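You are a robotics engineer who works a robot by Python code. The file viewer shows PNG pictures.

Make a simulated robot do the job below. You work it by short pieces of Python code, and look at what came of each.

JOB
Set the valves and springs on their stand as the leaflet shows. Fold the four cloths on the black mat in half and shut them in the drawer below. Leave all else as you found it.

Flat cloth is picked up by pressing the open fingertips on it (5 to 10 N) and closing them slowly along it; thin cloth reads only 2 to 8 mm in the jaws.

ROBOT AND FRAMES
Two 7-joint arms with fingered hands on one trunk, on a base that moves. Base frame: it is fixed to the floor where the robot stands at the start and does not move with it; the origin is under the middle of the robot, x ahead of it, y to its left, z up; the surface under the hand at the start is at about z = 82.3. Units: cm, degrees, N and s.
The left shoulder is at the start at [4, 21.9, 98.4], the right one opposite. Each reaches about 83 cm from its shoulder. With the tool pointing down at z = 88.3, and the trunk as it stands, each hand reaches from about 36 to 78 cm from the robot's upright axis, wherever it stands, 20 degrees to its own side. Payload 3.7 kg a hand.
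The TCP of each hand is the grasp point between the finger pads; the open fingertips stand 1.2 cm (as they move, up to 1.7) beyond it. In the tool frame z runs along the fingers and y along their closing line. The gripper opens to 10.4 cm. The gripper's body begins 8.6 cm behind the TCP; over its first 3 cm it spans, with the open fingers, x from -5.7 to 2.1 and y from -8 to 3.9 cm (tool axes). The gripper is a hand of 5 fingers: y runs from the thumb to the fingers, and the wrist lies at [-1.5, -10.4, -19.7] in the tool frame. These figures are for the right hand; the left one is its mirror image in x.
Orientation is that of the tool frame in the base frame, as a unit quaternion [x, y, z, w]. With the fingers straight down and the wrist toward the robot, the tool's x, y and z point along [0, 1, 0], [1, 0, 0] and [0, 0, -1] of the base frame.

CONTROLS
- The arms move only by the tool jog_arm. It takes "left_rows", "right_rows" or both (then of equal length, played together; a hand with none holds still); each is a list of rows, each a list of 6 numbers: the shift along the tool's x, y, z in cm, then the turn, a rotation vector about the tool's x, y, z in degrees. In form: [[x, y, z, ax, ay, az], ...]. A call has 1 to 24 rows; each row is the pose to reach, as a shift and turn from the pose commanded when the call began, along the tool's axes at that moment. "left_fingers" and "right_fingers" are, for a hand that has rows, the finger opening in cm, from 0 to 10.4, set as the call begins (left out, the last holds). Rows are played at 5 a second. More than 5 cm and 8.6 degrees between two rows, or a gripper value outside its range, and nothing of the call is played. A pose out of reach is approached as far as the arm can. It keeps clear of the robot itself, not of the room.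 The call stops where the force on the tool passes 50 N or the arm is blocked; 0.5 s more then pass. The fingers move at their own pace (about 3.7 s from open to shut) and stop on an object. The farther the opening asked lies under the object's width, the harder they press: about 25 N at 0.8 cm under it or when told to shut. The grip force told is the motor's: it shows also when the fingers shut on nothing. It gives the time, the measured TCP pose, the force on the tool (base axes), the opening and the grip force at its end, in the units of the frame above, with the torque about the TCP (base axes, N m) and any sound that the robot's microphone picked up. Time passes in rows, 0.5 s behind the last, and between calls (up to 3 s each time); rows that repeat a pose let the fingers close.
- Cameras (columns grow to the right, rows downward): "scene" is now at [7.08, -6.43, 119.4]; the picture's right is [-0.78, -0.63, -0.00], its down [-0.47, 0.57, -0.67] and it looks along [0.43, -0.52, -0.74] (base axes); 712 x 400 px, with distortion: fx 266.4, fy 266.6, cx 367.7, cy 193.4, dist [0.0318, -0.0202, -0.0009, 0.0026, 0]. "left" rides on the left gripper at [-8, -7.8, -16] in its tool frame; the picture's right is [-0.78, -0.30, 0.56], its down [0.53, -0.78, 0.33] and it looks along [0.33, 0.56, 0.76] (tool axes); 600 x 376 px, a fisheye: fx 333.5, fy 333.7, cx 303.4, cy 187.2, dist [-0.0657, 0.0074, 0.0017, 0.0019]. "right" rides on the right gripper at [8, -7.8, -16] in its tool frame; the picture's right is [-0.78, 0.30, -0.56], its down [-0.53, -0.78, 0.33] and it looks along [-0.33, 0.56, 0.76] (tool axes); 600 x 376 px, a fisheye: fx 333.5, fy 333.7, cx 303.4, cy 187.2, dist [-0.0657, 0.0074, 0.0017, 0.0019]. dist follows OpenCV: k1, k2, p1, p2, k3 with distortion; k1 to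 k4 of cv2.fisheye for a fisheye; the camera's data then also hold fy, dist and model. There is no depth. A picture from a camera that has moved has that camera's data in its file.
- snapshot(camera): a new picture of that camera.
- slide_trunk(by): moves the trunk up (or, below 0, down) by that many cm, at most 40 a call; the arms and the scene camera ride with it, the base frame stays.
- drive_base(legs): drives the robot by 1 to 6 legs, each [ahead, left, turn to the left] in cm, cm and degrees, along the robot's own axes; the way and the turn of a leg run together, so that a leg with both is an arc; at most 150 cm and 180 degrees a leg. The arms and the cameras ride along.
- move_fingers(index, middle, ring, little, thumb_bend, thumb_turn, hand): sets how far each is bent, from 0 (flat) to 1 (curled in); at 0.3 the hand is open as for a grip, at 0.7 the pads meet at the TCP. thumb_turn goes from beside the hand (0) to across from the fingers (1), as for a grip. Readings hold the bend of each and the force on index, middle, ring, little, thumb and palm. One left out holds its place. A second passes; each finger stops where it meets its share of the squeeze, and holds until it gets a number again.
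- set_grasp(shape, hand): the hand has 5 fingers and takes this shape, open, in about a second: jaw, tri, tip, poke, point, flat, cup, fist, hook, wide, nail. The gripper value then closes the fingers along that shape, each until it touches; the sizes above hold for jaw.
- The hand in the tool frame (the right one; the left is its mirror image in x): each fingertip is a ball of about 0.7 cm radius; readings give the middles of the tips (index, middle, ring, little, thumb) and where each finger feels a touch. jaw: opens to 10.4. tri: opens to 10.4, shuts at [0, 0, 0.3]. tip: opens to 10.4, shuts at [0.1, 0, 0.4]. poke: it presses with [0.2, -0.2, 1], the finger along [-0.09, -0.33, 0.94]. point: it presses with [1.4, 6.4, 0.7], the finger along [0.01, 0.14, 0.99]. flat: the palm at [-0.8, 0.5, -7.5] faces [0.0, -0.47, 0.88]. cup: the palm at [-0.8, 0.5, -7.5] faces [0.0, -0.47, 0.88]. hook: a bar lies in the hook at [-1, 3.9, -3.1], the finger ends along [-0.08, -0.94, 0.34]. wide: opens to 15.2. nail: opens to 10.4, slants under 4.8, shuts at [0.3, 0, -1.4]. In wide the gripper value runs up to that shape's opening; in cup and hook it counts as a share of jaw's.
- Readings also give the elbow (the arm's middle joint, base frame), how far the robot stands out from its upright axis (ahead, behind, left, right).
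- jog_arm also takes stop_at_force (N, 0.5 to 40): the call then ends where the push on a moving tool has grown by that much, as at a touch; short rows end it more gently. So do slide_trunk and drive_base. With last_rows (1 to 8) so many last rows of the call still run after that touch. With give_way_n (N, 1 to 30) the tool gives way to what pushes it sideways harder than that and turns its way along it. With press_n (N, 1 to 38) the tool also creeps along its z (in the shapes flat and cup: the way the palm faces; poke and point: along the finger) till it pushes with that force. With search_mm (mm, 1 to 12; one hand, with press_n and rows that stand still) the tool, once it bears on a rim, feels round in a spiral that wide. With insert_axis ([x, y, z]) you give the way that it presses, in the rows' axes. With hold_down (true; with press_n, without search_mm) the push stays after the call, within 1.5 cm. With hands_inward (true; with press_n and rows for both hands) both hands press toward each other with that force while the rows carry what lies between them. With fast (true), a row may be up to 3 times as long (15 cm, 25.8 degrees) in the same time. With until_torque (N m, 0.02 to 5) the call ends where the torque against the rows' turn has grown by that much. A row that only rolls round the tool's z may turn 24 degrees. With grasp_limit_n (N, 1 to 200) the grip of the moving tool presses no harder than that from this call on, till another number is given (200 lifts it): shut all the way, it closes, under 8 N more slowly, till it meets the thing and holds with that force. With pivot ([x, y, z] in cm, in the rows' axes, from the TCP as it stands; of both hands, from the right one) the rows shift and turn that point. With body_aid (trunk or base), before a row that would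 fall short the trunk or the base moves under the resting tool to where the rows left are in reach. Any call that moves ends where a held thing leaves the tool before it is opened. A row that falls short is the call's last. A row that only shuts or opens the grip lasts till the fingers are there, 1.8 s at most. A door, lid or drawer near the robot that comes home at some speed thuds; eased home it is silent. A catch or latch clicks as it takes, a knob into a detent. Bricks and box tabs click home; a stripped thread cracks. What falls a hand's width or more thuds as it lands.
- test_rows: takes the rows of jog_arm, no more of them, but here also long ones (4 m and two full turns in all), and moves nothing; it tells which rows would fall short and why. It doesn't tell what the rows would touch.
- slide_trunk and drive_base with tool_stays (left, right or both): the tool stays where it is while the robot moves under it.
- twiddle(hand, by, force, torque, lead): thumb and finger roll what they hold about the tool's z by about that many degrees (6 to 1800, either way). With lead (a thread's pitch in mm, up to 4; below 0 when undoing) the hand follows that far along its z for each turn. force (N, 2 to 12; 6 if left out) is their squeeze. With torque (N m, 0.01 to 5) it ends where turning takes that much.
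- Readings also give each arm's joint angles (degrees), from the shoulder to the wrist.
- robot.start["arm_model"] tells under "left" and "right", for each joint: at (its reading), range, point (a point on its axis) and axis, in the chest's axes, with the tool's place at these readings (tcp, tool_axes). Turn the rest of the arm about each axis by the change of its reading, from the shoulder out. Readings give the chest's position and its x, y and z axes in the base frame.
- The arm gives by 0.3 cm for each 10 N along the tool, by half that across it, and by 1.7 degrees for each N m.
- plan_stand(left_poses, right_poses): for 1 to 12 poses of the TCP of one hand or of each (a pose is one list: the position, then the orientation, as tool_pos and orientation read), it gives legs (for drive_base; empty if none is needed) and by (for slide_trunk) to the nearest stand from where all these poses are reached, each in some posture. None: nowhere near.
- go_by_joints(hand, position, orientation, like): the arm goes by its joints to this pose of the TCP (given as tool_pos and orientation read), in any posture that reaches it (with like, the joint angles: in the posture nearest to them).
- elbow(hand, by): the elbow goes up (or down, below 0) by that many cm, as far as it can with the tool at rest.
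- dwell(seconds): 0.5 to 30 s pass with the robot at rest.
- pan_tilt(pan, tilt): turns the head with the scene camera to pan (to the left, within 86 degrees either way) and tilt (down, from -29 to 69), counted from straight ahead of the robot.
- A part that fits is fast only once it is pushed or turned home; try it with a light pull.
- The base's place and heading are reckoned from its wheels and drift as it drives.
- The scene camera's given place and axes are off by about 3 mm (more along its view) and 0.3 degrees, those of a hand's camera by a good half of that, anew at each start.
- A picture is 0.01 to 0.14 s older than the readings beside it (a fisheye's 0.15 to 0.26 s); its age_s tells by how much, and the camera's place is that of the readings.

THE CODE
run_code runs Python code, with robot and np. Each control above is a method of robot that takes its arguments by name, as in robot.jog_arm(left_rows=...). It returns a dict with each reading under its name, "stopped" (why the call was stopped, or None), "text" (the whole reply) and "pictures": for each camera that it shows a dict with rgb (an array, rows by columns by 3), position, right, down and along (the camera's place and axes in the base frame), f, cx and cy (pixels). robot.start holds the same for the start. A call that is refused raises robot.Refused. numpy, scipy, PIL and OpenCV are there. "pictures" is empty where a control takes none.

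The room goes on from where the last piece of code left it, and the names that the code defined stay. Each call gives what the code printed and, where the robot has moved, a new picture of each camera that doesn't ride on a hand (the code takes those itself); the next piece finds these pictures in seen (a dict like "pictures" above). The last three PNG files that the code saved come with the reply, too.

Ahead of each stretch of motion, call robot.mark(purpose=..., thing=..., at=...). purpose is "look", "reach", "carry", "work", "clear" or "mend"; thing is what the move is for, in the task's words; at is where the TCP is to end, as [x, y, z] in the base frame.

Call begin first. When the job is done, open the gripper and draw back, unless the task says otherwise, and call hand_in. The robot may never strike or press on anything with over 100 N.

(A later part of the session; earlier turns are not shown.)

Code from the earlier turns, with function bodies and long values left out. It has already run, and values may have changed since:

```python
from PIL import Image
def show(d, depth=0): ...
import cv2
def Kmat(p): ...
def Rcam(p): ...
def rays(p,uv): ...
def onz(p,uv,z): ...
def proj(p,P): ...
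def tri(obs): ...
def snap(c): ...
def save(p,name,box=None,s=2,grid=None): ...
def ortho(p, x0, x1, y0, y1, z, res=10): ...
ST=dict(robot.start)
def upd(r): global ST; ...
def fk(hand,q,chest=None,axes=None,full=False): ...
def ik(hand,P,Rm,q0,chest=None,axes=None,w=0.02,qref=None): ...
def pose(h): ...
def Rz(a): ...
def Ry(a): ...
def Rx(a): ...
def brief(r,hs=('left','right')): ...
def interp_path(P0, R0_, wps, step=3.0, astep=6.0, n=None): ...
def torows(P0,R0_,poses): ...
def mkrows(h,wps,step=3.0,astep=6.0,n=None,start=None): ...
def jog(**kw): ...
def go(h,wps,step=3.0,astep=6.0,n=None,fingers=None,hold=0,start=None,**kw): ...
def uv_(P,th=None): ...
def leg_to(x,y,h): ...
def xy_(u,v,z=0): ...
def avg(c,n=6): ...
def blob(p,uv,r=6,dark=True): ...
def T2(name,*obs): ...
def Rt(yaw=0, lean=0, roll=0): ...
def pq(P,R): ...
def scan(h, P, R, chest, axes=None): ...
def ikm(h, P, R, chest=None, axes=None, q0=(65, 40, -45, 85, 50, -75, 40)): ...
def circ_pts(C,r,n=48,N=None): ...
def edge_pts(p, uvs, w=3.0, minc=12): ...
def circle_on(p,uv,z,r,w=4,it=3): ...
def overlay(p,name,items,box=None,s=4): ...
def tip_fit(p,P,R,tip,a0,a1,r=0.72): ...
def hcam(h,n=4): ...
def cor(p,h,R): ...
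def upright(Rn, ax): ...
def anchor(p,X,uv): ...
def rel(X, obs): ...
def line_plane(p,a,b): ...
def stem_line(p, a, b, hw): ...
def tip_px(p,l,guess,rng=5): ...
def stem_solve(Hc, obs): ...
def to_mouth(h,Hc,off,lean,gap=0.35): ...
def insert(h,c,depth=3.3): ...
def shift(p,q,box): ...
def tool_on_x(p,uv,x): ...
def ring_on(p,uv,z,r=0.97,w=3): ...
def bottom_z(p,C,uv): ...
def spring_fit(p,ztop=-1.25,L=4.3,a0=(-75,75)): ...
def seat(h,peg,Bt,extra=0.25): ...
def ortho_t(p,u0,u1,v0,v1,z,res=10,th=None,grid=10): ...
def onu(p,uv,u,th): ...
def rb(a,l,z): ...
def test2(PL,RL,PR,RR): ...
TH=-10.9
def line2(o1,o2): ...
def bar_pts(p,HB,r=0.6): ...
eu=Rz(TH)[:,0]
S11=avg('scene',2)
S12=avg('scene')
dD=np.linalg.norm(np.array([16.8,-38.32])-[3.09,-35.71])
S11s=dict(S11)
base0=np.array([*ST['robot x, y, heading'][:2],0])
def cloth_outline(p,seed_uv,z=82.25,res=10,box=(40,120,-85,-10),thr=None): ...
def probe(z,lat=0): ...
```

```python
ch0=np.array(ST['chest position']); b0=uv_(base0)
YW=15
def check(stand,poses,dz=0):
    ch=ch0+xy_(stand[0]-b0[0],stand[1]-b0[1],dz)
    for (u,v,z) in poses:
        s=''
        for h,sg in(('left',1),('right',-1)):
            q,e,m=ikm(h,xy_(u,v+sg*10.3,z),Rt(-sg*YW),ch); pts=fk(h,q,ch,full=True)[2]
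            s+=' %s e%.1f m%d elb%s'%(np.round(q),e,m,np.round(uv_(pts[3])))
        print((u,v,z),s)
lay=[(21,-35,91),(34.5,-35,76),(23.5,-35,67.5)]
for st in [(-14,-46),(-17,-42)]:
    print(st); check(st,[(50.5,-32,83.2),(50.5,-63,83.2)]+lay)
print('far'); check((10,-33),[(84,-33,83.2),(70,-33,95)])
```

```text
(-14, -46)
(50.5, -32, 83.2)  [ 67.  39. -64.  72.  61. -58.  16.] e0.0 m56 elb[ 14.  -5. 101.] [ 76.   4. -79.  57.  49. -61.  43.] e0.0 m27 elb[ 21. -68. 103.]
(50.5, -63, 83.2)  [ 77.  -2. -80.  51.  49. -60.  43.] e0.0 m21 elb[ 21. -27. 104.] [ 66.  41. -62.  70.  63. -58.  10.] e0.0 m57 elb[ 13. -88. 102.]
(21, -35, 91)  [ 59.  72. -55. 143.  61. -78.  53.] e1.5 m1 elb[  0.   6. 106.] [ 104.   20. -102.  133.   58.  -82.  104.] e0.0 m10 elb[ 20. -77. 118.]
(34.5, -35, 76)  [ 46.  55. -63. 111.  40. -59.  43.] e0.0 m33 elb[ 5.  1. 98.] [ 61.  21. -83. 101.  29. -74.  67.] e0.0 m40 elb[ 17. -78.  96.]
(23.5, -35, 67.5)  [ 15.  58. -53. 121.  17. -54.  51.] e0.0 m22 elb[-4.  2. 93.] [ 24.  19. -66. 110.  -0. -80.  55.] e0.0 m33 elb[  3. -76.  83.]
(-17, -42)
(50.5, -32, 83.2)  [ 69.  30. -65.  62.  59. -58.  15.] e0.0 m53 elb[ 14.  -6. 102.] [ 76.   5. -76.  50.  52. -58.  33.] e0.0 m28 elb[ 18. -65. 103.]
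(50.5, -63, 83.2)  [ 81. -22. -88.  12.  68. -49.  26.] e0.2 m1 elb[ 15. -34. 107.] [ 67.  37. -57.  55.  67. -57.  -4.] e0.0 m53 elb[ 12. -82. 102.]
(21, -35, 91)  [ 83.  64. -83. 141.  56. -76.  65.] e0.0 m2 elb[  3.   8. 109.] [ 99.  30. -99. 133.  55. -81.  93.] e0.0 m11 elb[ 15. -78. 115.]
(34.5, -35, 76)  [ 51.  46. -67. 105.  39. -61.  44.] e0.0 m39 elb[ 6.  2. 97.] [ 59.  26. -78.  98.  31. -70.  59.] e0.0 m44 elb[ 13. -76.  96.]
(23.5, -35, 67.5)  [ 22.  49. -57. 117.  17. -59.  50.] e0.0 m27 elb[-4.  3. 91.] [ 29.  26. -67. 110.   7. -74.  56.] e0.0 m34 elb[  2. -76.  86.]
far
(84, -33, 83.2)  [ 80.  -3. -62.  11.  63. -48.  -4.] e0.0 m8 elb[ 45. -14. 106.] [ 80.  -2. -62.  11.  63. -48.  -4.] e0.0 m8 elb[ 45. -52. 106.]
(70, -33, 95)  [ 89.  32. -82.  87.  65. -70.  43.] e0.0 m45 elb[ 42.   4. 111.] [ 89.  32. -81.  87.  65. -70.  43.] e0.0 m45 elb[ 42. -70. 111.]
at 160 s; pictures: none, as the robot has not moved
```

```python
def probe2(z,Rq,lat=0):
    for a in [6,3,0,-2,-4,-6,-8,-10,-12,-15,-18,-22]:
        wps=[(rb(24,8,min(z,76)),Rt(-50,50)),(rb(10,10,min(z,76)),Rt(-90,60)),(rb(6,lat,z),Rq),(rb(a,lat,z),Rq)]
        t=robot.test_rows(left_rows=mkrows('left',wps,n=[1]*4))['text'].split('\n')[0]
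        if not t.startswith('every'):
            print(z,lat,a,t[:170]); 
            if 'meet' in t: break
for z in (66,72,76,80,84): probe2(z,Rt(-100,90))
```

```text
66 0 -15 left hand would fall short: row 4 (row 4: the arm would meet the robot's body; short by 0.5 cm and 0.0 degrees; no clear posture reaches the last pose from here; it does 
72 0 -10 left hand would fall short: row 4 (row 4: the arm would meet the robot's body; short by 1.2 cm and 0.0 degrees; the last pose is in reach with the trunk moved by 5.0 cm; 
76 0 -6 left hand would fall short: row 4 (row 4: the arm would meet the robot's body; short by 1.0 cm and 0.0 degrees; the last pose is in reach with the trunk moved by 5.0 cm; 
80 0 -2 left hand would fall short: row 4 (row 4: the arm would meet the robot's body; short by 0.9 cm and 0.0 degrees; the last pose is in reach with the trunk moved by 5.0 cm; 
84 0 3 left hand would fall short: row 4 (row 4: the arm would meet the robot's body; short by 1.1 cm and 0.0 degrees; the last pose is in reach with the trunk moved by 5.0 cm;
at 160 s; pictures: scene
```

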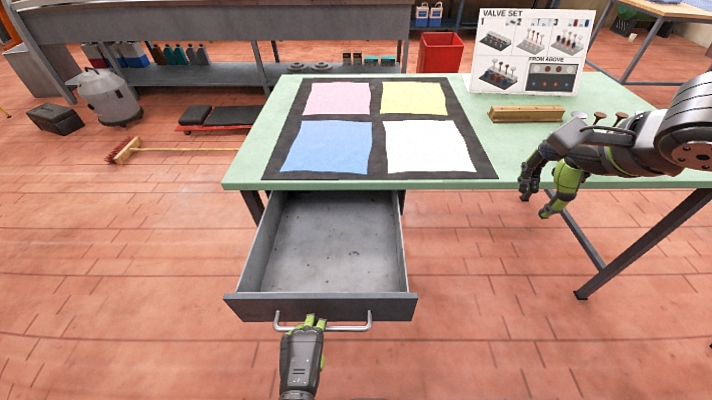

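```python
P,R=pose('left'); p=uv_(P); print(p)
RLc=Rt(-YW); RRc=Rt(YW)
wl=[(P-R[:,2]*2.8,R),(xy_(7.8,p[1],78),R),(xy_(9.5,p[1],82.5),R),(xy_(18,p[1]+0.5,86.5),Rt(-4,33)),(xy_(42,-31,93),RLc)]
lr_=[[0]*6]+mkrows('left',wl,n=[2,2,2,3,8])
PR,RR=pose('right')
rr_=[[0]*6]*6+mkrows('right',[(xy_(42,-56,93),RRc)],n=[12])
print(len(lr_),len(rr_)); print(robot.test_rows(left_rows=lr_,right_rows=rr_)['text'])
```

```text
[  9.79 -34.48  70.85]
18 18
left hand would fall short: row 8, 9, 10, 11, 12, 13, 14, 15, 16, 17, 18 (row 8: the arm would meet the robot's body; short by 1.8 cm and 2.0 degrees; another posture of the arm reaches the last pose; with body_aid the robot looks for a place from which the rows are in reach)
left fingertips at the last pose, as now bent (base frame): [[35.3, -39.4, 92.7], [35.8, -37.5, 92.9], [35.9, -36.0, 99.5], [36.3, -34.9, 100.0], [35.0, -38.3, 93.0]]
right fingertips at the last pose, as now bent (base frame): [[33.2, -61.9, 92.6], [33.5, -63.7, 92.6], [30.2, -65.6, 98.5], [30.1, -66.8, 99.2], [28.0, -63.2, 92.7]]
at 160 s; pictures: scene
```

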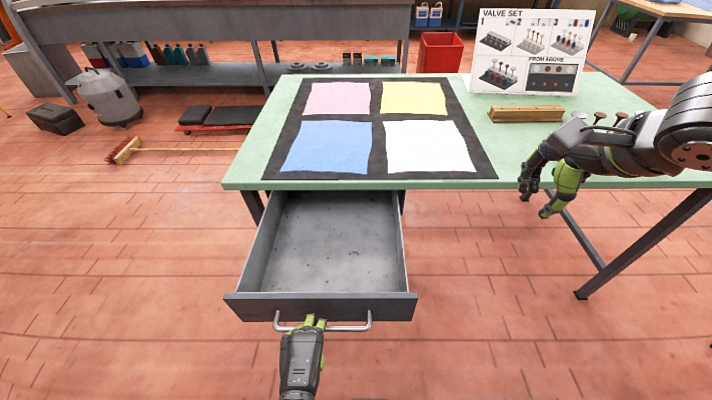

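```python
cands={
 'a':([(P-R[:,2]*2.8,R),(xy_(7.6,-32,78),Rt(-10,42)),(xy_(9.5,-29,82.5),Rt(-18,42)),(xy_(22,-27,85.5),Rt(-20,33)),(xy_(42,-29,92),RLc)],[2,2,2,4,8]),
 'b':([(P-R[:,2]*2.8,R),(xy_(7.6,-33,78),Rt(-14,44)),(xy_(9.5,-32,82),Rt(-28,44)),(xy_(22,-31,84.5),Rt(-28,35)),(xy_(42,-31,92),RLc)],[2,2,2,4,8]),
 'c':([(P-R[:,2]*2.8,R),(xy_(7.6,-34,78),Rt(0,50)),(xy_(9.5,-34,82),Rt(0,56)),(xy_(26,-33,84),Rt(-8,40)),(xy_(42,-31,92),RLc)],[2,2,2,5,7]),
}
for k,(wl,n) in cands.items():
    lr_=[[0]*6]+mkrows('left',wl,n=n); print(k,len(lr_),robot.test_rows(left_rows=lr_)['text'].split('\n')[0])
```

```text
a 19 left hand would fall short: row 7, 8, 9 (row 7: joint 4 at its end (1 is at the shoulder); short by 1.9 cm and 2.0 degrees; another posture of the arm reaches the last pose; with body_aid the robot looks for a place from which the rows are in reach)
b 19 every row is in reach
c 19 every row is in reach
at 160 s; pictures: scene
```

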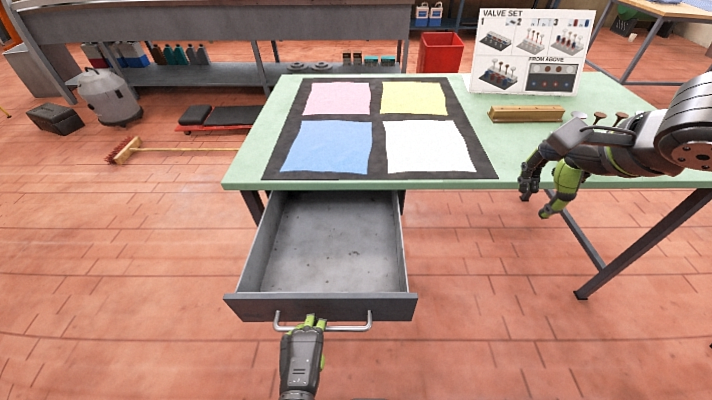

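```python
wl=[(P-R[:,2]*2.8,R),(xy_(7.6,-33,78),Rt(-14,44)),(xy_(9.6,-32,82.4),Rt(-28,44)),(xy_(22,-31,85.5),Rt(-28,35)),(xy_(44,-31.5,93),RLc)]
lr_=[[0]*6]+mkrows('left',wl,n=[2,2,2,4,8])
rr_=[[0]*6]*7+mkrows('right',[(xy_(44,-54,93),RRc)],n=[12])
t=robot.test_rows(left_rows=lr_,right_rows=rr_)['text']; print(t)
if t.startswith('every'):
    robot.mark(purpose='clear',thing='drawer',at=list(xy_(44,-31.5,93)))
    r=jog(left_rows=lr_,right_rows=rr_,left_fingers=3.6,right_fingers=3.6)
    if r['stopped'] is None:
        T=xy_(-18.5,-34.5); lg=leg_to(T[0],T[1],TH); print(lg)
        robot.mark(purpose='reach',thing='blue cloth',at=list(xy_(47,-21.5,93)))
        r=upd(robot.drive_base(legs=[lg])); brief(r); print(uv_([*r['robot x, y, heading'][:2],0]),r['robot x, y, heading'][2])
        S13=avg('scene'); L13=hcam('left'); R13=hcam('right'); save(L13,'a.png'); save(R13,'b.png'); save(ortho_t(S13,5,125,-100,10,82.25,7),'c.png',s=1)
```

```text
every row is in reach
left fingertips at the last pose, as now bent (base frame): [[37.2, -40.3, 92.7], [37.7, -38.4, 92.9], [37.8, -36.9, 99.5], [38.2, -35.7, 100.0], [36.8, -39.2, 93.0]]
right fingertips at the last pose, as now bent (base frame): [[35.6, -60.3, 92.6], [35.8, -62.1, 92.6], [32.5, -64.0, 98.5], [32.4, -65.2, 99.2], [30.4, -61.6, 92.7]]
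t 165.6 stopped None
  left [37.17, -39.31, 93.0] [0.848, 0.529, -0.002, 0.001] F [0.3, 0.3, -0.1] T [-0.03, 0.03, -0.02] open 3.45 grip 0.2 ff [0.1, 0.0, 0.0, 0.0, 0.0, 0.0] q [90.0, 29.9, -86.2, 72.9, 70.3, -61.0, 32.1] elb [9.31, -10.8, 111.2]
  right [33.13, -61.44, 93.01] [0.682, 0.731, 0.001, 0.001] F [0.0, -0.2, 0.0] T [0.04, 0.0, 0.02] open 3.54 grip 0.0 ff [0.0, 0.1, 0.1, 0.0, 0.0, 0.1] q [88.4, 24.1, -83.3, 70.6, 66.0, -63.7, 35.3] elb [-2.49, -78.92, 110.39]
  > left joints allow a turn about the tool's z of: [60.0, -90.0]
  > right joints allow a turn about the tool's z of: [80.0, -60.0]
[2.94, 10.26, 0.2]
t 167.4 stopped None
  left [41.9, -29.69, 92.93] [0.848, 0.531, -0.002, 0.001] F [0.3, -0.1, -0.2] T [0.0, 0.03, -0.01] open 3.45 grip 0.1 ff [0.1, 0.0, 0.0, 0.1, 0.0, 0.0] q [89.9, 29.8, -86.2, 72.9, 70.2, -61.0, 32.2] elb [13.9, -1.21, 111.09]
  right [37.98, -51.74, 92.99] [0.681, 0.733, 0.001, 0.001] F [0.1, 0.0, 0.0] T [0.01, 0.02, 0.0] open 3.54 grip 0.0 ff [0.1, 0.1, 0.0, 0.0, 0.0, 0.0] q [88.3, 24.1, -83.3, 70.6, 66.0, -63.7, 35.3] elb [2.39, -69.3, 110.4]
[-18.15 -34.94   0.  ] -10.6
at 167 s; pictures: scene, a.png, b.png, c.png
```

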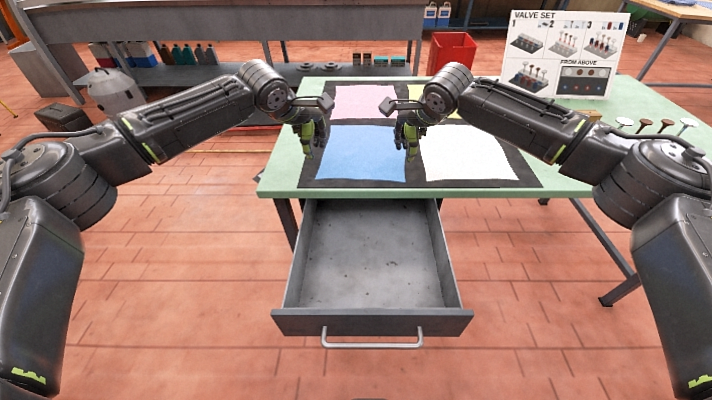

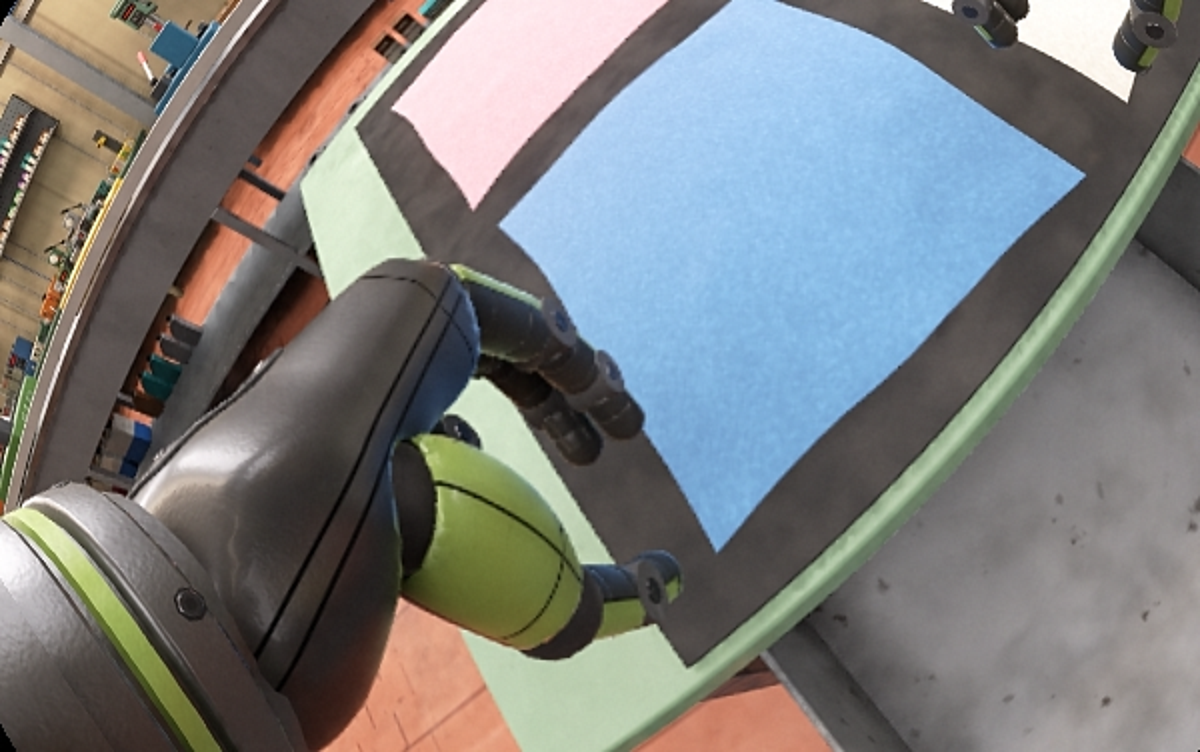

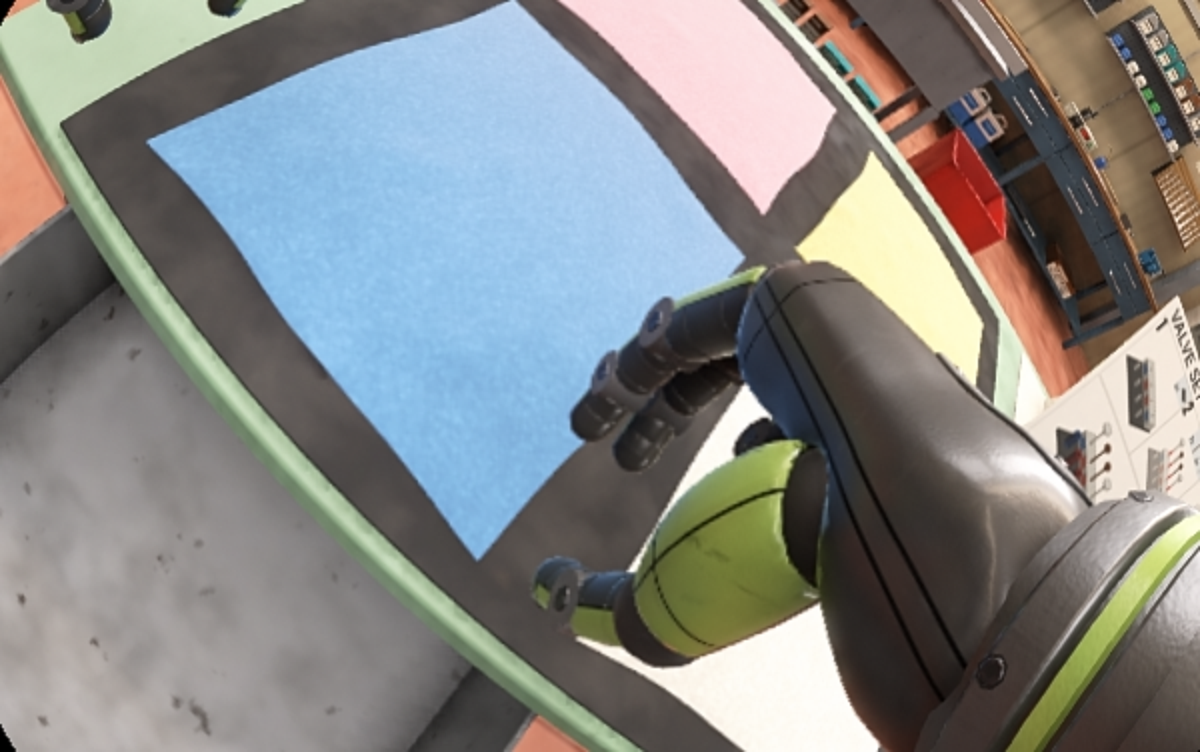

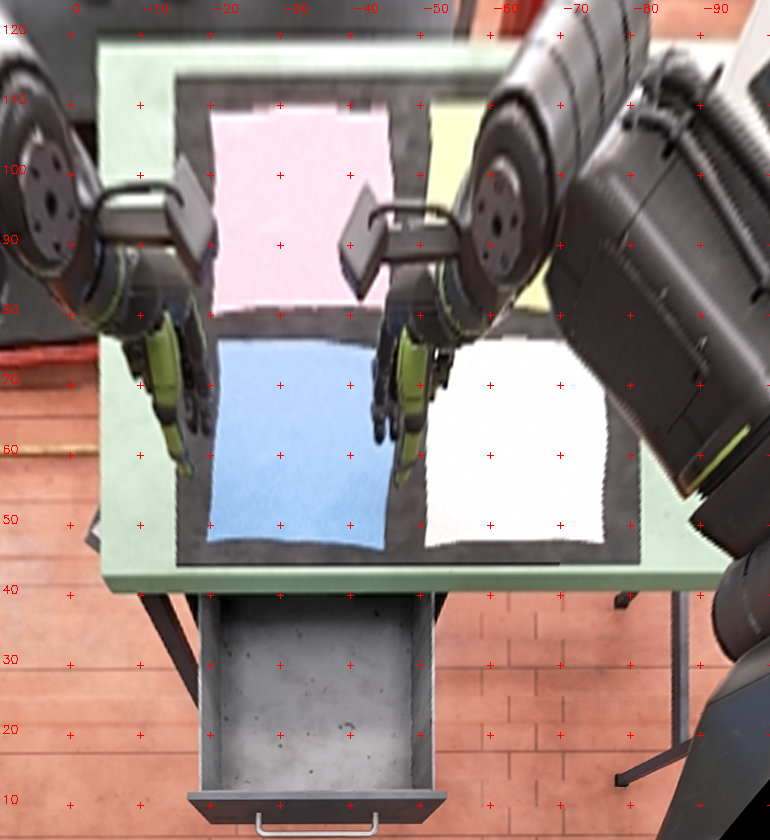

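```python
def corner_px(p,guess,d,r=8):
    # outermost bright pixel along direction d near the guess
    u,v=int(guess[0]),int(guess[1]); s=6
    g=cv2.resize(p['rgb'][v-r:v+r+1,u-r:u+r+1].max(2).astype(np.float32),None,fx=s,fy=s,interpolation=cv2.INTER_CUBIC)
    t=(np.percentile(g,97)+np.percentile(g,20))/2; ys,xs=np.nonzero(g>t); k=np.argmax(xs*d[0]+ys*d[1])
    return np.array([u-r+(xs[k]+.5)/s-.5,v-r+(ys[k]+.5)/s-.5])
cl=[corner_px(L13,(358,275),(0,1)),corner_px(L13,(542,88),(1,0))]; cr=[corner_px(R13,(74,71),(-1,0)),corner_px(R13,(239,280),(0,1))]
print(cl,cr)
for z in(81.8,82.2,82.6,83.0):
    a=uv_(onz(L13,cl,z)); b=uv_(onz(R13,cr,z)); print(z,a[0],a[1],round(np.linalg.norm(a[0]-a[1]),2),'|',b[0],b[1],round(np.linalg.norm(b[0]-b[1]),2))
print(cloth_outline(S13,(55,-32),box=(44,60,-48,-16))[1])
```

```text
[array([357.75, 275.42]), array([542.08,  86.75])] [array([73.08, 70.25]), array([237.75, 279.25])]
81.8 [ 47.83 -19.6   81.8 ] [ 46.6  -44.94  81.8 ] 25.37 | [ 48.71 -18.69  81.8 ] [ 47.29 -44.65  81.8 ] 26.0
82.2 [ 47.67 -19.71  82.2 ] [ 46.46 -44.68  82.2 ] 25.0 | [ 48.55 -18.97  82.2 ] [ 47.15 -44.55  82.2 ] 25.62
82.6 [ 47.51 -19.82  82.6 ] [ 46.32 -44.42  82.6 ] 24.62 | [ 48.39 -19.25  82.6 ] [ 47.   -44.45  82.6 ] 25.24
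83.0 [ 47.36 -19.93  83.  ] [ 46.19 -44.15  83.  ] 24.25 | [ 48.22 -19.53  83.  ] [ 46.86 -44.35  83.  ] 24.85
{'nl': array([ 47.8, -19.6]), 'nr': array([ 46.8, -44.7]), 'fl': array([ 60. , -20.5]), 'fr': array([ 60. , -46.1])}
at 167 s; pictures: none, as the robot has not moved
```

```python
YW=10; RLc=Rt(-YW); RRc=Rt(YW)
def go2(wl,wr,n,**kw):
    return jog(left_rows=mkrows('left',wl,n=n),right_rows=mkrows('right',wr,n=n),**kw)
Z6=[[0,0,0,0,0,0]]
GL=xy_(51.1,-22.25,82.2+1.1); GR=xy_(50.45,-42.25,82.85+1.1)
THING='blue cloth'
robot.mark(purpose='reach',thing=THING,at=list(GL))
r=go2([(GL+[0,0,3],RLc),(GL+[0,0,0.6],RLc)],[(GR+[0,0,3],RRc),(GR+[0,0,0.6],RRc)],[3,2])
r=jog(left_rows=Z6*5,right_rows=Z6*5,press_n=6)
L14=hcam('left',2); R14=hcam('right',2)
save(L14,'a.png',(200,130,440,330),4); save(R14,'b.png',(160,130,400,330),4)
```

```text
t 169.5 stopped None
  left [45.88, -31.49, 83.94] [0.824, 0.567, 0.0, 0.002] F [0.2, 0.2, -0.1] T [-0.02, 0.02, -0.02] open 3.45 grip 0.0 ff [0.0, 0.1, 0.0, 0.1, 0.1, 0.0] q [81.4, 19.9, -87.2, 55.3, 64.4, -52.1, 32.5] elb [14.63, -6.6, 106.59]
  right [41.5, -51.05, 84.54] [0.713, 0.702, 0.0, 0.0] F [0.0, -0.4, 0.0] T [0.05, -0.01, 0.03] open 3.54 grip 0.1 ff [0.1, 0.0, 0.1, 0.0, 0.0, 0.0] q [80.8, 15.3, -84.7, 55.4, 59.7, -56.0, 37.2] elb [4.21, -64.91, 106.21]
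  > left joints allow a turn about the tool's z of: [40.0, -60.0]
  > right joints allow a turn about the tool's z of: [60.0, -40.0]
t 171.0 stopped None
  left [45.9, -31.6, 83.25] [0.824, 0.566, 0.0, 0.002] F [-0.4, 0.2, 6.3] T [0.03, 0.19, 0.0] open 3.48 grip 0.1 ff [0.1, 0.1, 0.1, 0.1, 0.8, 0.0] q [80.5, 19.1, -87.0, 53.6, 64.4, -51.3, 31.7] elb [14.61, -7.01, 106.08]
  right [41.5, -51.04, 83.89] [0.713, 0.701, 0.001, 0.0] F [-0.3, -0.5, 6.0] T [0.03, 0.11, -0.01] open 3.6 grip 0.0 ff [0.0, 0.1, 0.0, 0.0, 0.1, 0.0] q [80.0, 14.8, -84.7, 54.3, 59.3, -55.1, 36.9] elb [4.2, -64.62, 105.8]
  > left_mean force: [0.17, 0.16, 2.46]
  > left_touch: [-, -, -, -, [-0.3, -2.91, 1.11]]
  > right_mean force: [0.06, -0.48, 2.38]
  > left joints allow a turn about the tool's z of: [40.0, -60.0]
  > right joints allow a turn about the tool's z of: [60.0, -40.0]
at 171 s; pictures: scene, a.png, b.png
```

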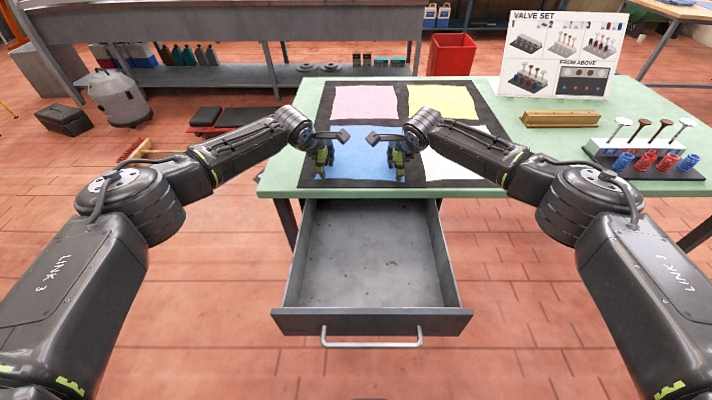

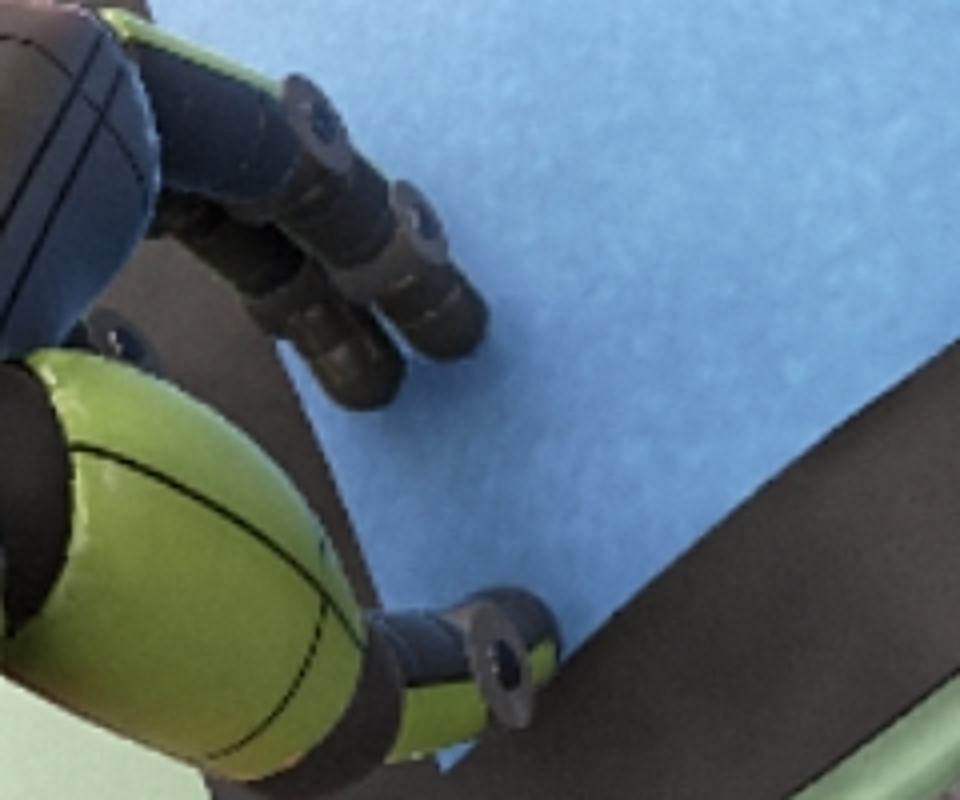

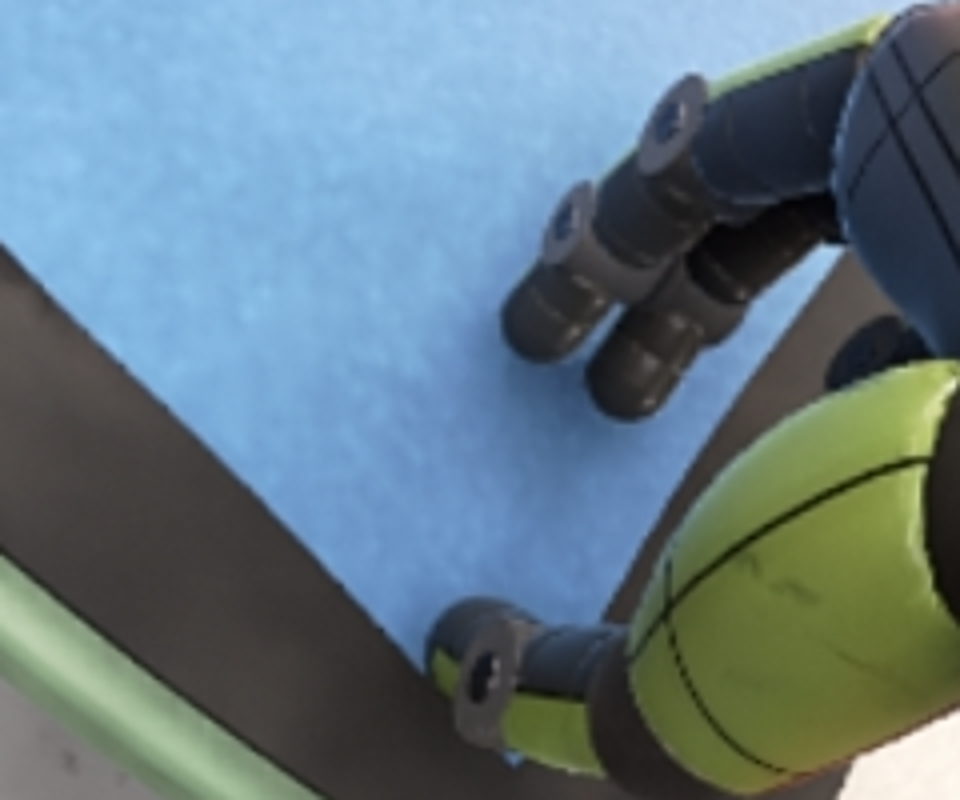

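```python
robot.mark(purpose='work',thing=THING,at=list(pose('left')[0]))
r=jog(left_rows=[[0,0,0,1.5,0,0]]*9,right_rows=[[0,0,0,1.2,0,0]]*9,press_n=6,left_fingers=0,right_fingers=0,grasp_limit_n=20)
print(r['left_fingertips'],r['right_fingertips'])
L14=hcam('left',2); R14=hcam('right',2)
save(L14,'a.png',(200,100,500,350),4); save(R14,'b.png',(100,100,400,350),4)
```

```text
t 173.3 stopped None
  left [45.92, -31.57, 83.18] [0.824, 0.566, -0.005, -0.007] F [1.3, -0.7, 3.8] T [-0.11, -0.04, -0.02] open 0.0 grip 20.4 ff [0.0, 0.1, 0.1, 0.0, 0.0, 0.0] q [80.6, 18.2, -86.7, 51.8, 65.6, -52.2, 29.9] elb [14.6, -7.6, 106.09]
  right [41.51, -50.99, 83.92] [0.713, 0.701, -0.005, -0.007] F [-1.9, -0.2, 7.1] T [0.03, 0.1, 0.01] open 0.39 grip 0.1 ff [0.0, 0.0, 0.0, 0.0, 0.0, 0.1] q [80.2, 13.9, -84.3, 52.6, 60.6, -55.9, 35.4] elb [4.41, -64.21, 105.9]
  > left_mean force: [2.71, -0.65, 5.34]
  > right_mean force: [2.22, -0.43, 5.56]
  > left joints allow a turn about the tool's z of: [30.0, -60.0]
  > right joints allow a turn about the tool's z of: [50.0, -40.0]
[[-0.92, 1.5, 0.34], [0.99, -0.69, -0.08], [2.53, -0.73, -5.86], [3.63, -0.77, -6.69], [-0.11, 0.84, -0.11]] [[0.91, 1.07, 0.4], [-0.91, 1.3, 0.41], [-2.49, -0.73, -5.46], [-3.54, -0.92, -6.2], [-0.03, -0.9, 0.44]]
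at 173 s; pictures: scene, a.png, b.png
```

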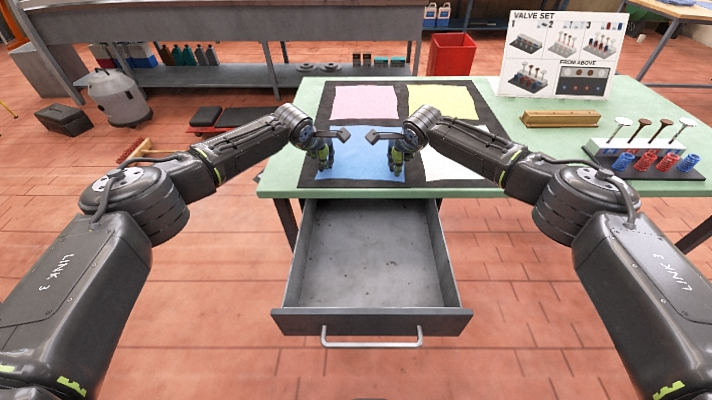

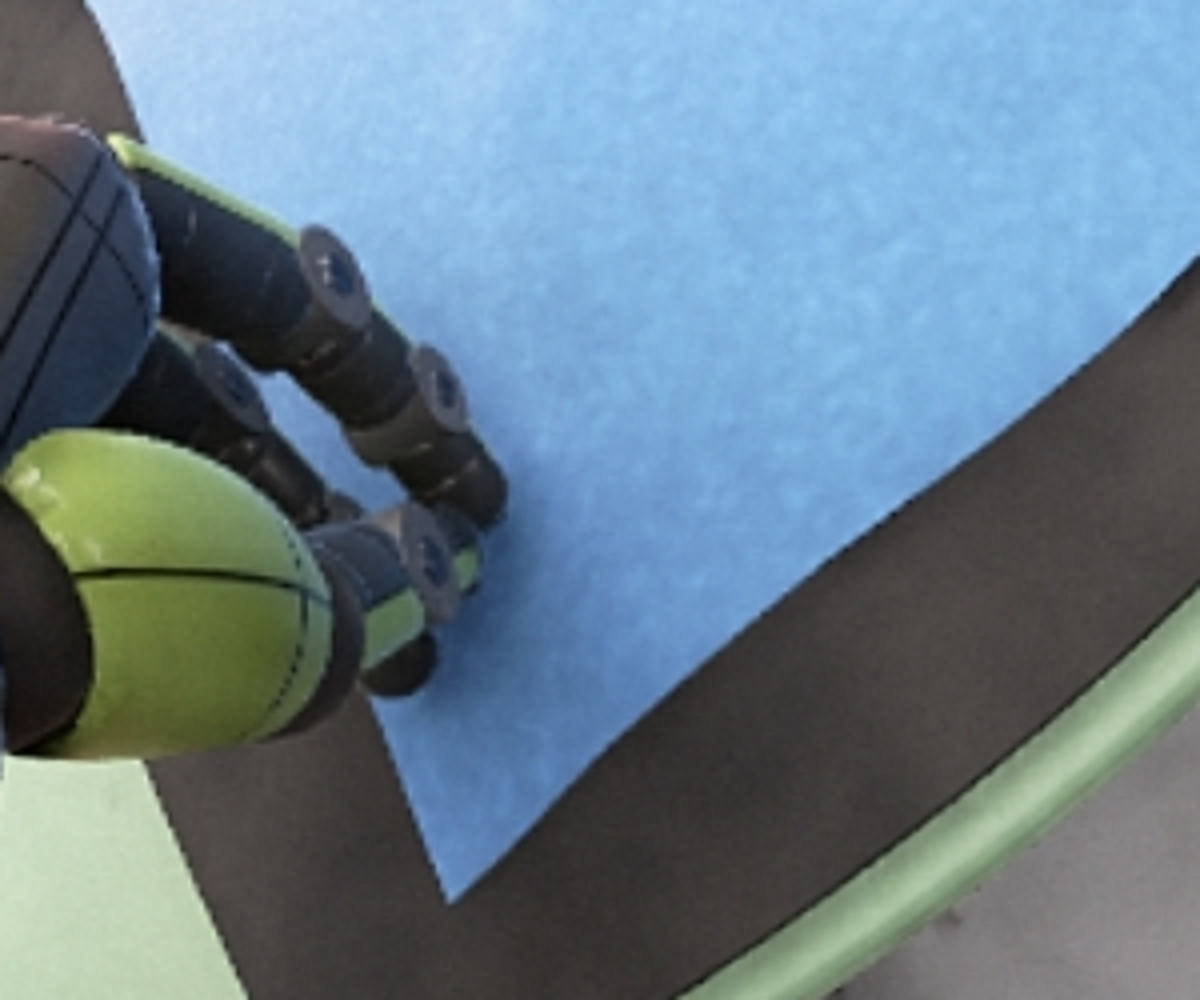

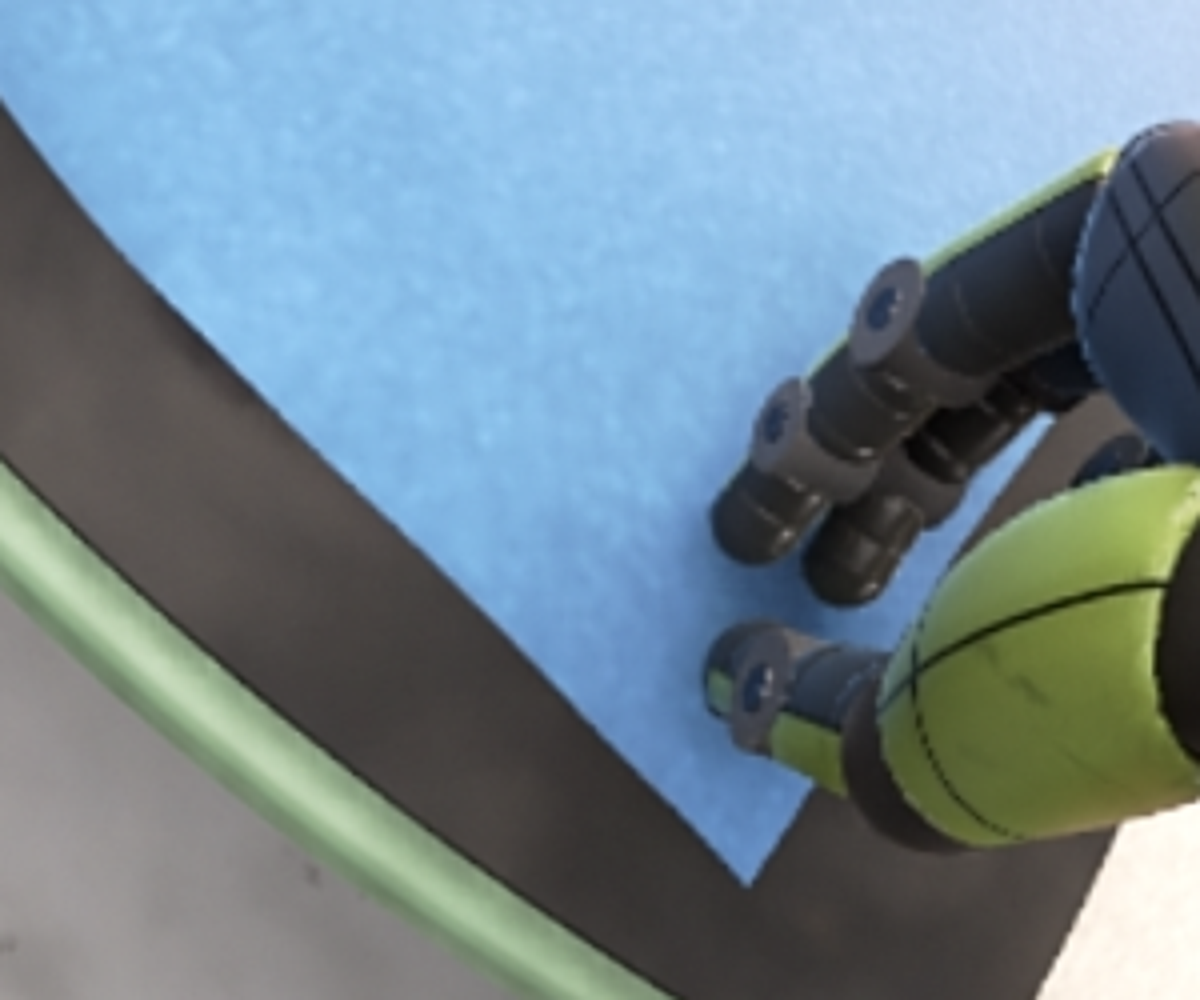

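```python
def edge_profile(p,z,side,box,res=25):
    im=ortho_t(p,*box,z,res,grid=0).astype(float).max(2); im=cv2.GaussianBlur(im,(0,0),1.2)
    if side in('near','far'):
        g=np.diff(im,axis=0)*(-1 if side=='near' else 1); k=g.argmax(0); out=[]
        for j,kk in enumerate(k):
            lo,hi=max(0,kk-4),kk+5; w=np.clip(g[lo:hi,j],0,None); out.append((box[3]-j/res,box[1]-((w*np.arange(lo,lo+len(w))).sum()/w.sum()+.5)/res))
    else:
        g=np.diff(im,axis=1)*(1 if side=='left' else -1); k=g.argmax(1); out=[]
        for j,kk in enumerate(k):
            lo,hi=max(0,kk-4),kk+5; w=np.clip(g[j,lo:hi],0,None); out.append((box[1]-j/res,box[3]-((w*np.arange(lo,lo+len(w))).sum()/w.sum()+.5)/res))
    return np.array(out)
def plot(curves,name,W=1400,H=700):
    im=np.full((H,W,3),255,np.uint8); n=len(curves)
    for i,c in enumerate(curves):
        x=c[:,0]; y=c[:,1]; y0=np.median(y); h=H/n; sc=h*0.42/max(0.3,np.percentile(abs(y-y0),95))
        X=((x-x.min())/(x.max()-x.min())*(W-40)+20); Y=h*(i+.5)-(y-y0)*sc
        for a,b in zip(X,Y): cv2.circle(im,(int(a),int(b)),1,(0,0,200),-1)
        for t in np.arange(np.ceil(x.min()),x.max()):
            xx=int((t-x.min())/(x.max()-x.min())*(W-40)+20); cv2.line(im,(xx,int(h*(i+1))-8),(xx,int(h*(i+1))),(0,0,0)); cv2.putText(im,'%d'%t,(xx-10,int(h*(i+1))-10),0,0.35,(0,0,0))
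    Image.fromarray(im).save(name)
c1=edge_profile(L13,82.2,'near',(45.5,49.5,-44.3,-20)); c2=edge_profile(L13,82.2,'right',(47,72,-48,-43)); c3=edge_profile(R13,82.85,'left',(49,76,-22.5,-18))
plot([c1,c2,c3],'a.png')
```

```text
at 173 s; pictures: a.png
```

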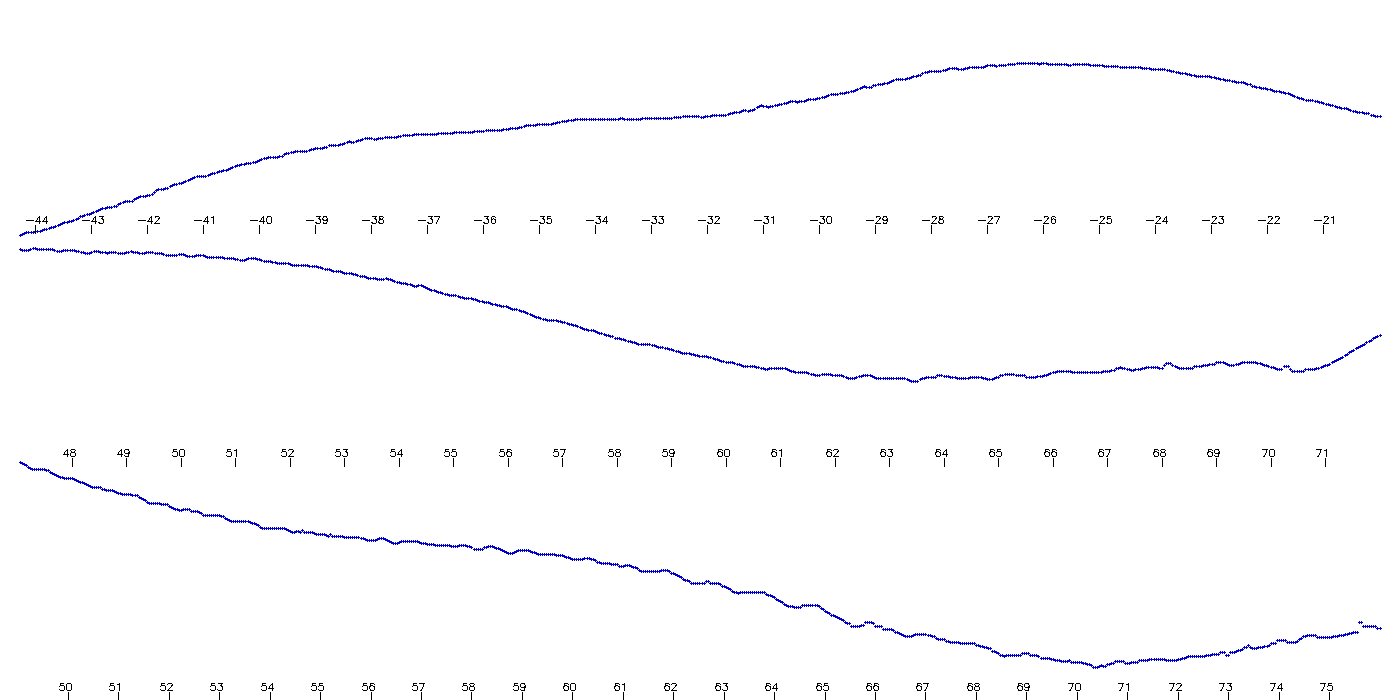

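```python
r=upd(robot.dwell(seconds=0.5)); print(r['text'])
L14=hcam('left',2); R14=hcam('right',2)
print(uv_(onz(L14,corner_px(L14,(312,325),(0,1)),82.2)),uv_(onz(R14,corner_px(R14,(287,320),(0,1)),82.85)))
save(R14,'b.png',(220,170,360,340),7)
```

```text
clock: 173.8
left_tool_pos: [46.02, -31.59, 83.17]
left_orientation: [0.824, 0.566, -0.006, -0.007]
left_ft_force: [0.2, 0.1, 5.6]
left_mean force: [0.81, -0.24, 4.7]
left_torque: [-0.12, -0.05, -0.02]
left_opening: 0.0
left_grip_force: 20.4
left_shape: tri
left_bend: [0.65, 0.75, 1.0, 1.0, 0.7, 1.0]
left_finger forces: [0.0, 0.0, 0.0, 0.1, 0.0, 0.1]
left_fingertips: [[-0.92, 1.5, 0.34], [0.99, -0.69, -0.08], [2.48, -0.59, -6.4], [3.53, -0.63, -6.9], [-0.15, 1.01, -0.1]]
left_joint angles: [80.6, 18.1, -86.6, 51.6, 65.7, -52.2, 29.8]
left_elbow: [14.57, -7.6, 106.19]
right_tool_pos: [41.56, -51.01, 83.73]
right_orientation: [0.713, 0.701, -0.006, -0.009]
right_ft_force: [-0.3, -0.4, 3.5]
right_mean force: [-1.83, 0.06, 5.79]
right_torque: [0.05, -0.06, 0.01]
right_opening: 0.21
right_grip_force: 19.9
right_shape: tri
right_bend: [0.71, 0.71, 0.97, 0.98, 0.72, 1.0]
right_finger forces: [0.0, 0.0, 0.0, 0.0, 0.0, 0.0]
right_fingertips: [[0.91, 0.56, 0.17], [-0.87, 0.86, 0.23], [-2.45, -0.69, -5.87], [-3.58, -0.76, -6.44], [-0.04, 0.21, -0.01]]
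right_joint angles: [80.1, 13.9, -84.3, 52.4, 60.6, -55.8, 35.3]
right_elbow: [4.41, -64.21, 105.9]
trunk travel left (down, up): [-34.8, 12.4]
robot x, y, heading: [-24.44, -30.89, -10.6]
stands out: [74.0, 37.0, 37.0, 35.0]
chest position: [-24.42, -30.62, 110.97]
chest axes: [[0.9827, -0.1852, -0.0024], [0.1852, 0.9827, -0.0001], [0.0024, -0.0004, 1.0]]
head pan, tilt: [-0.1, 44.9]
[[ 47.62 -19.7   82.2 ]] [[ 47.1  -44.16  82.85]]
at 174 s; pictures: scene, b.png
```

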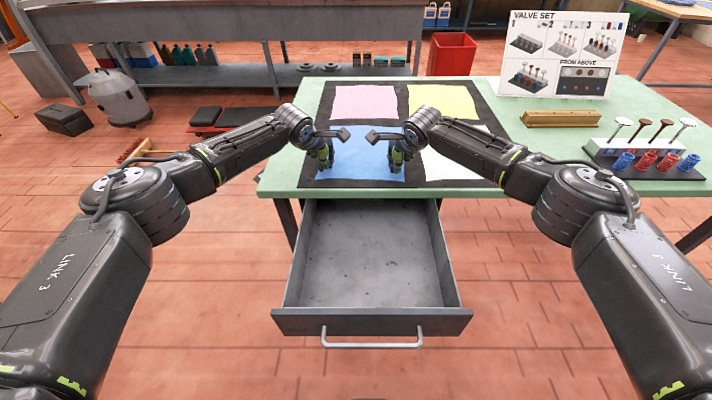

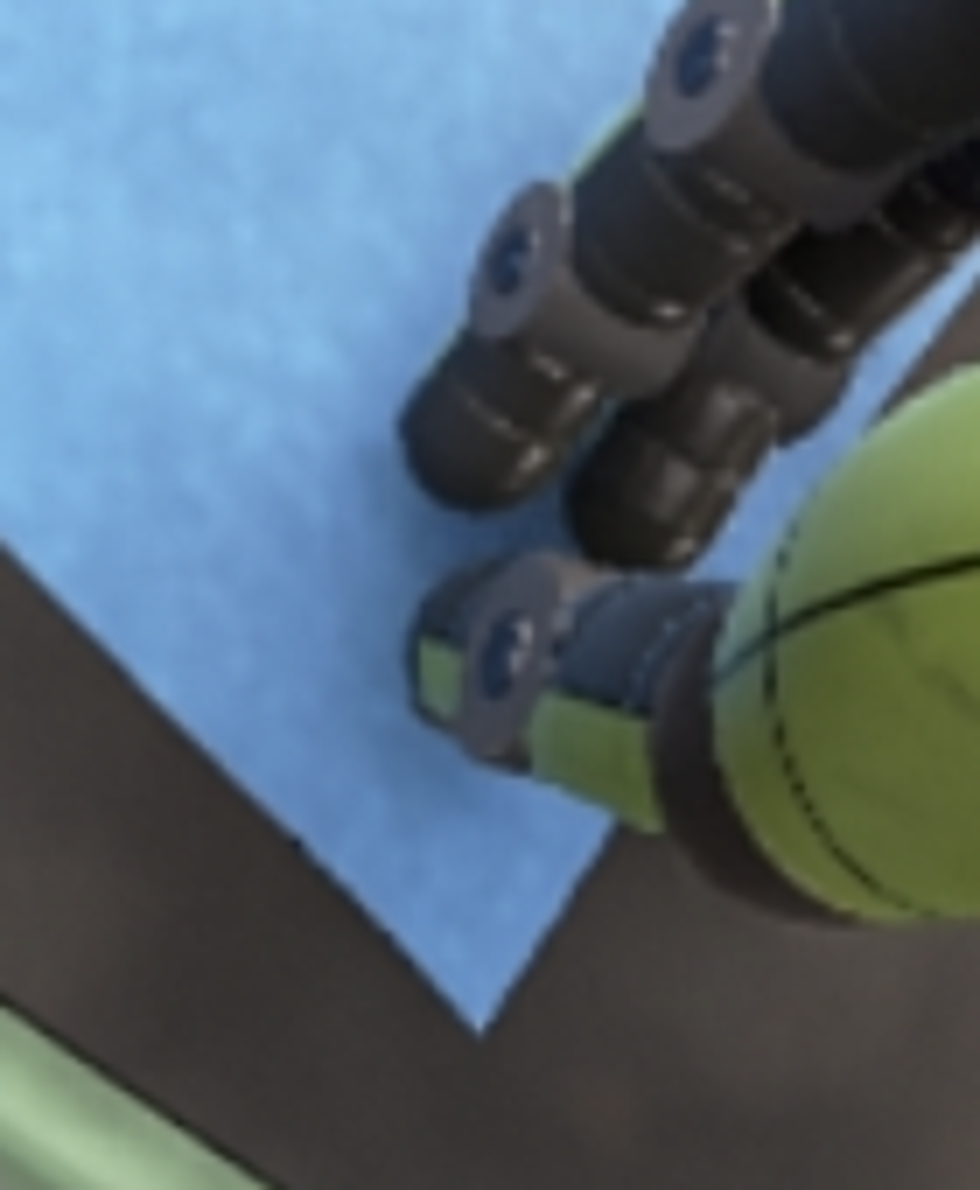

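```python
robot.mark(purpose='mend',thing=THING,at=list(pose('left')[0]+eu*1.2))
PL,L=pose('left'); PR,R=pose('right'); Sa=avg('scene')
r=go2([(PL+eu*1.2,L)],[(PR+eu*1.2,R)],[10],press_n=5)
print(r['left_fingertips'],r['right_fingertips'])
L15=hcam('left',2); R15=hcam('right',2)
save(L15,'a.png',(200,100,500,376),4); save(R15,'b.png',(100,100,400,376),4)
```

```text
t 176.3 stopped None
  left [46.92, -31.81, 83.11] [0.825, 0.566, -0.007, -0.007] F [-3.7, 0.4, 5.7] T [-0.11, 0.0, -0.05] open 0.0 grip 20.0 ff [0.0, 0.0, 0.0, 0.1, 0.0, 0.1] q [80.5, 15.2, -85.6, 45.5, 67.6, -51.5, 25.5] elb [14.68, -9.21, 106.02]
  right [42.58, -51.03, 83.87] [0.712, 0.702, -0.005, -0.008] F [-2.3, 2.5, 4.7] T [0.03, 0.01, 0.02] open 0.0 grip 20.1 ff [0.1, 0.0, 0.1, 0.0, 0.0, 0.1] q [80.2, 11.2, -83.3, 46.4, 62.3, -54.7, 31.3] elb [4.99, -62.69, 105.9]
  > left joints allow a turn about the tool's z of: [30.0, -50.0]
  > right joints allow a turn about the tool's z of: [50.0, -30.0]
[[-0.94, 1.34, 0.32], [0.99, -0.69, -0.08], [2.55, -0.51, -6.55], [3.7, -0.57, -7.11], [-0.03, 0.94, -0.11]] [[0.34, 0.36, 0.52], [-0.8, 0.01, 0.33], [-2.5, -0.64, -6.52], [-3.67, -0.55, -7.11], [-0.04, -0.31, 0.36]]
at 176 s; pictures: scene, a.png, b.png
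```

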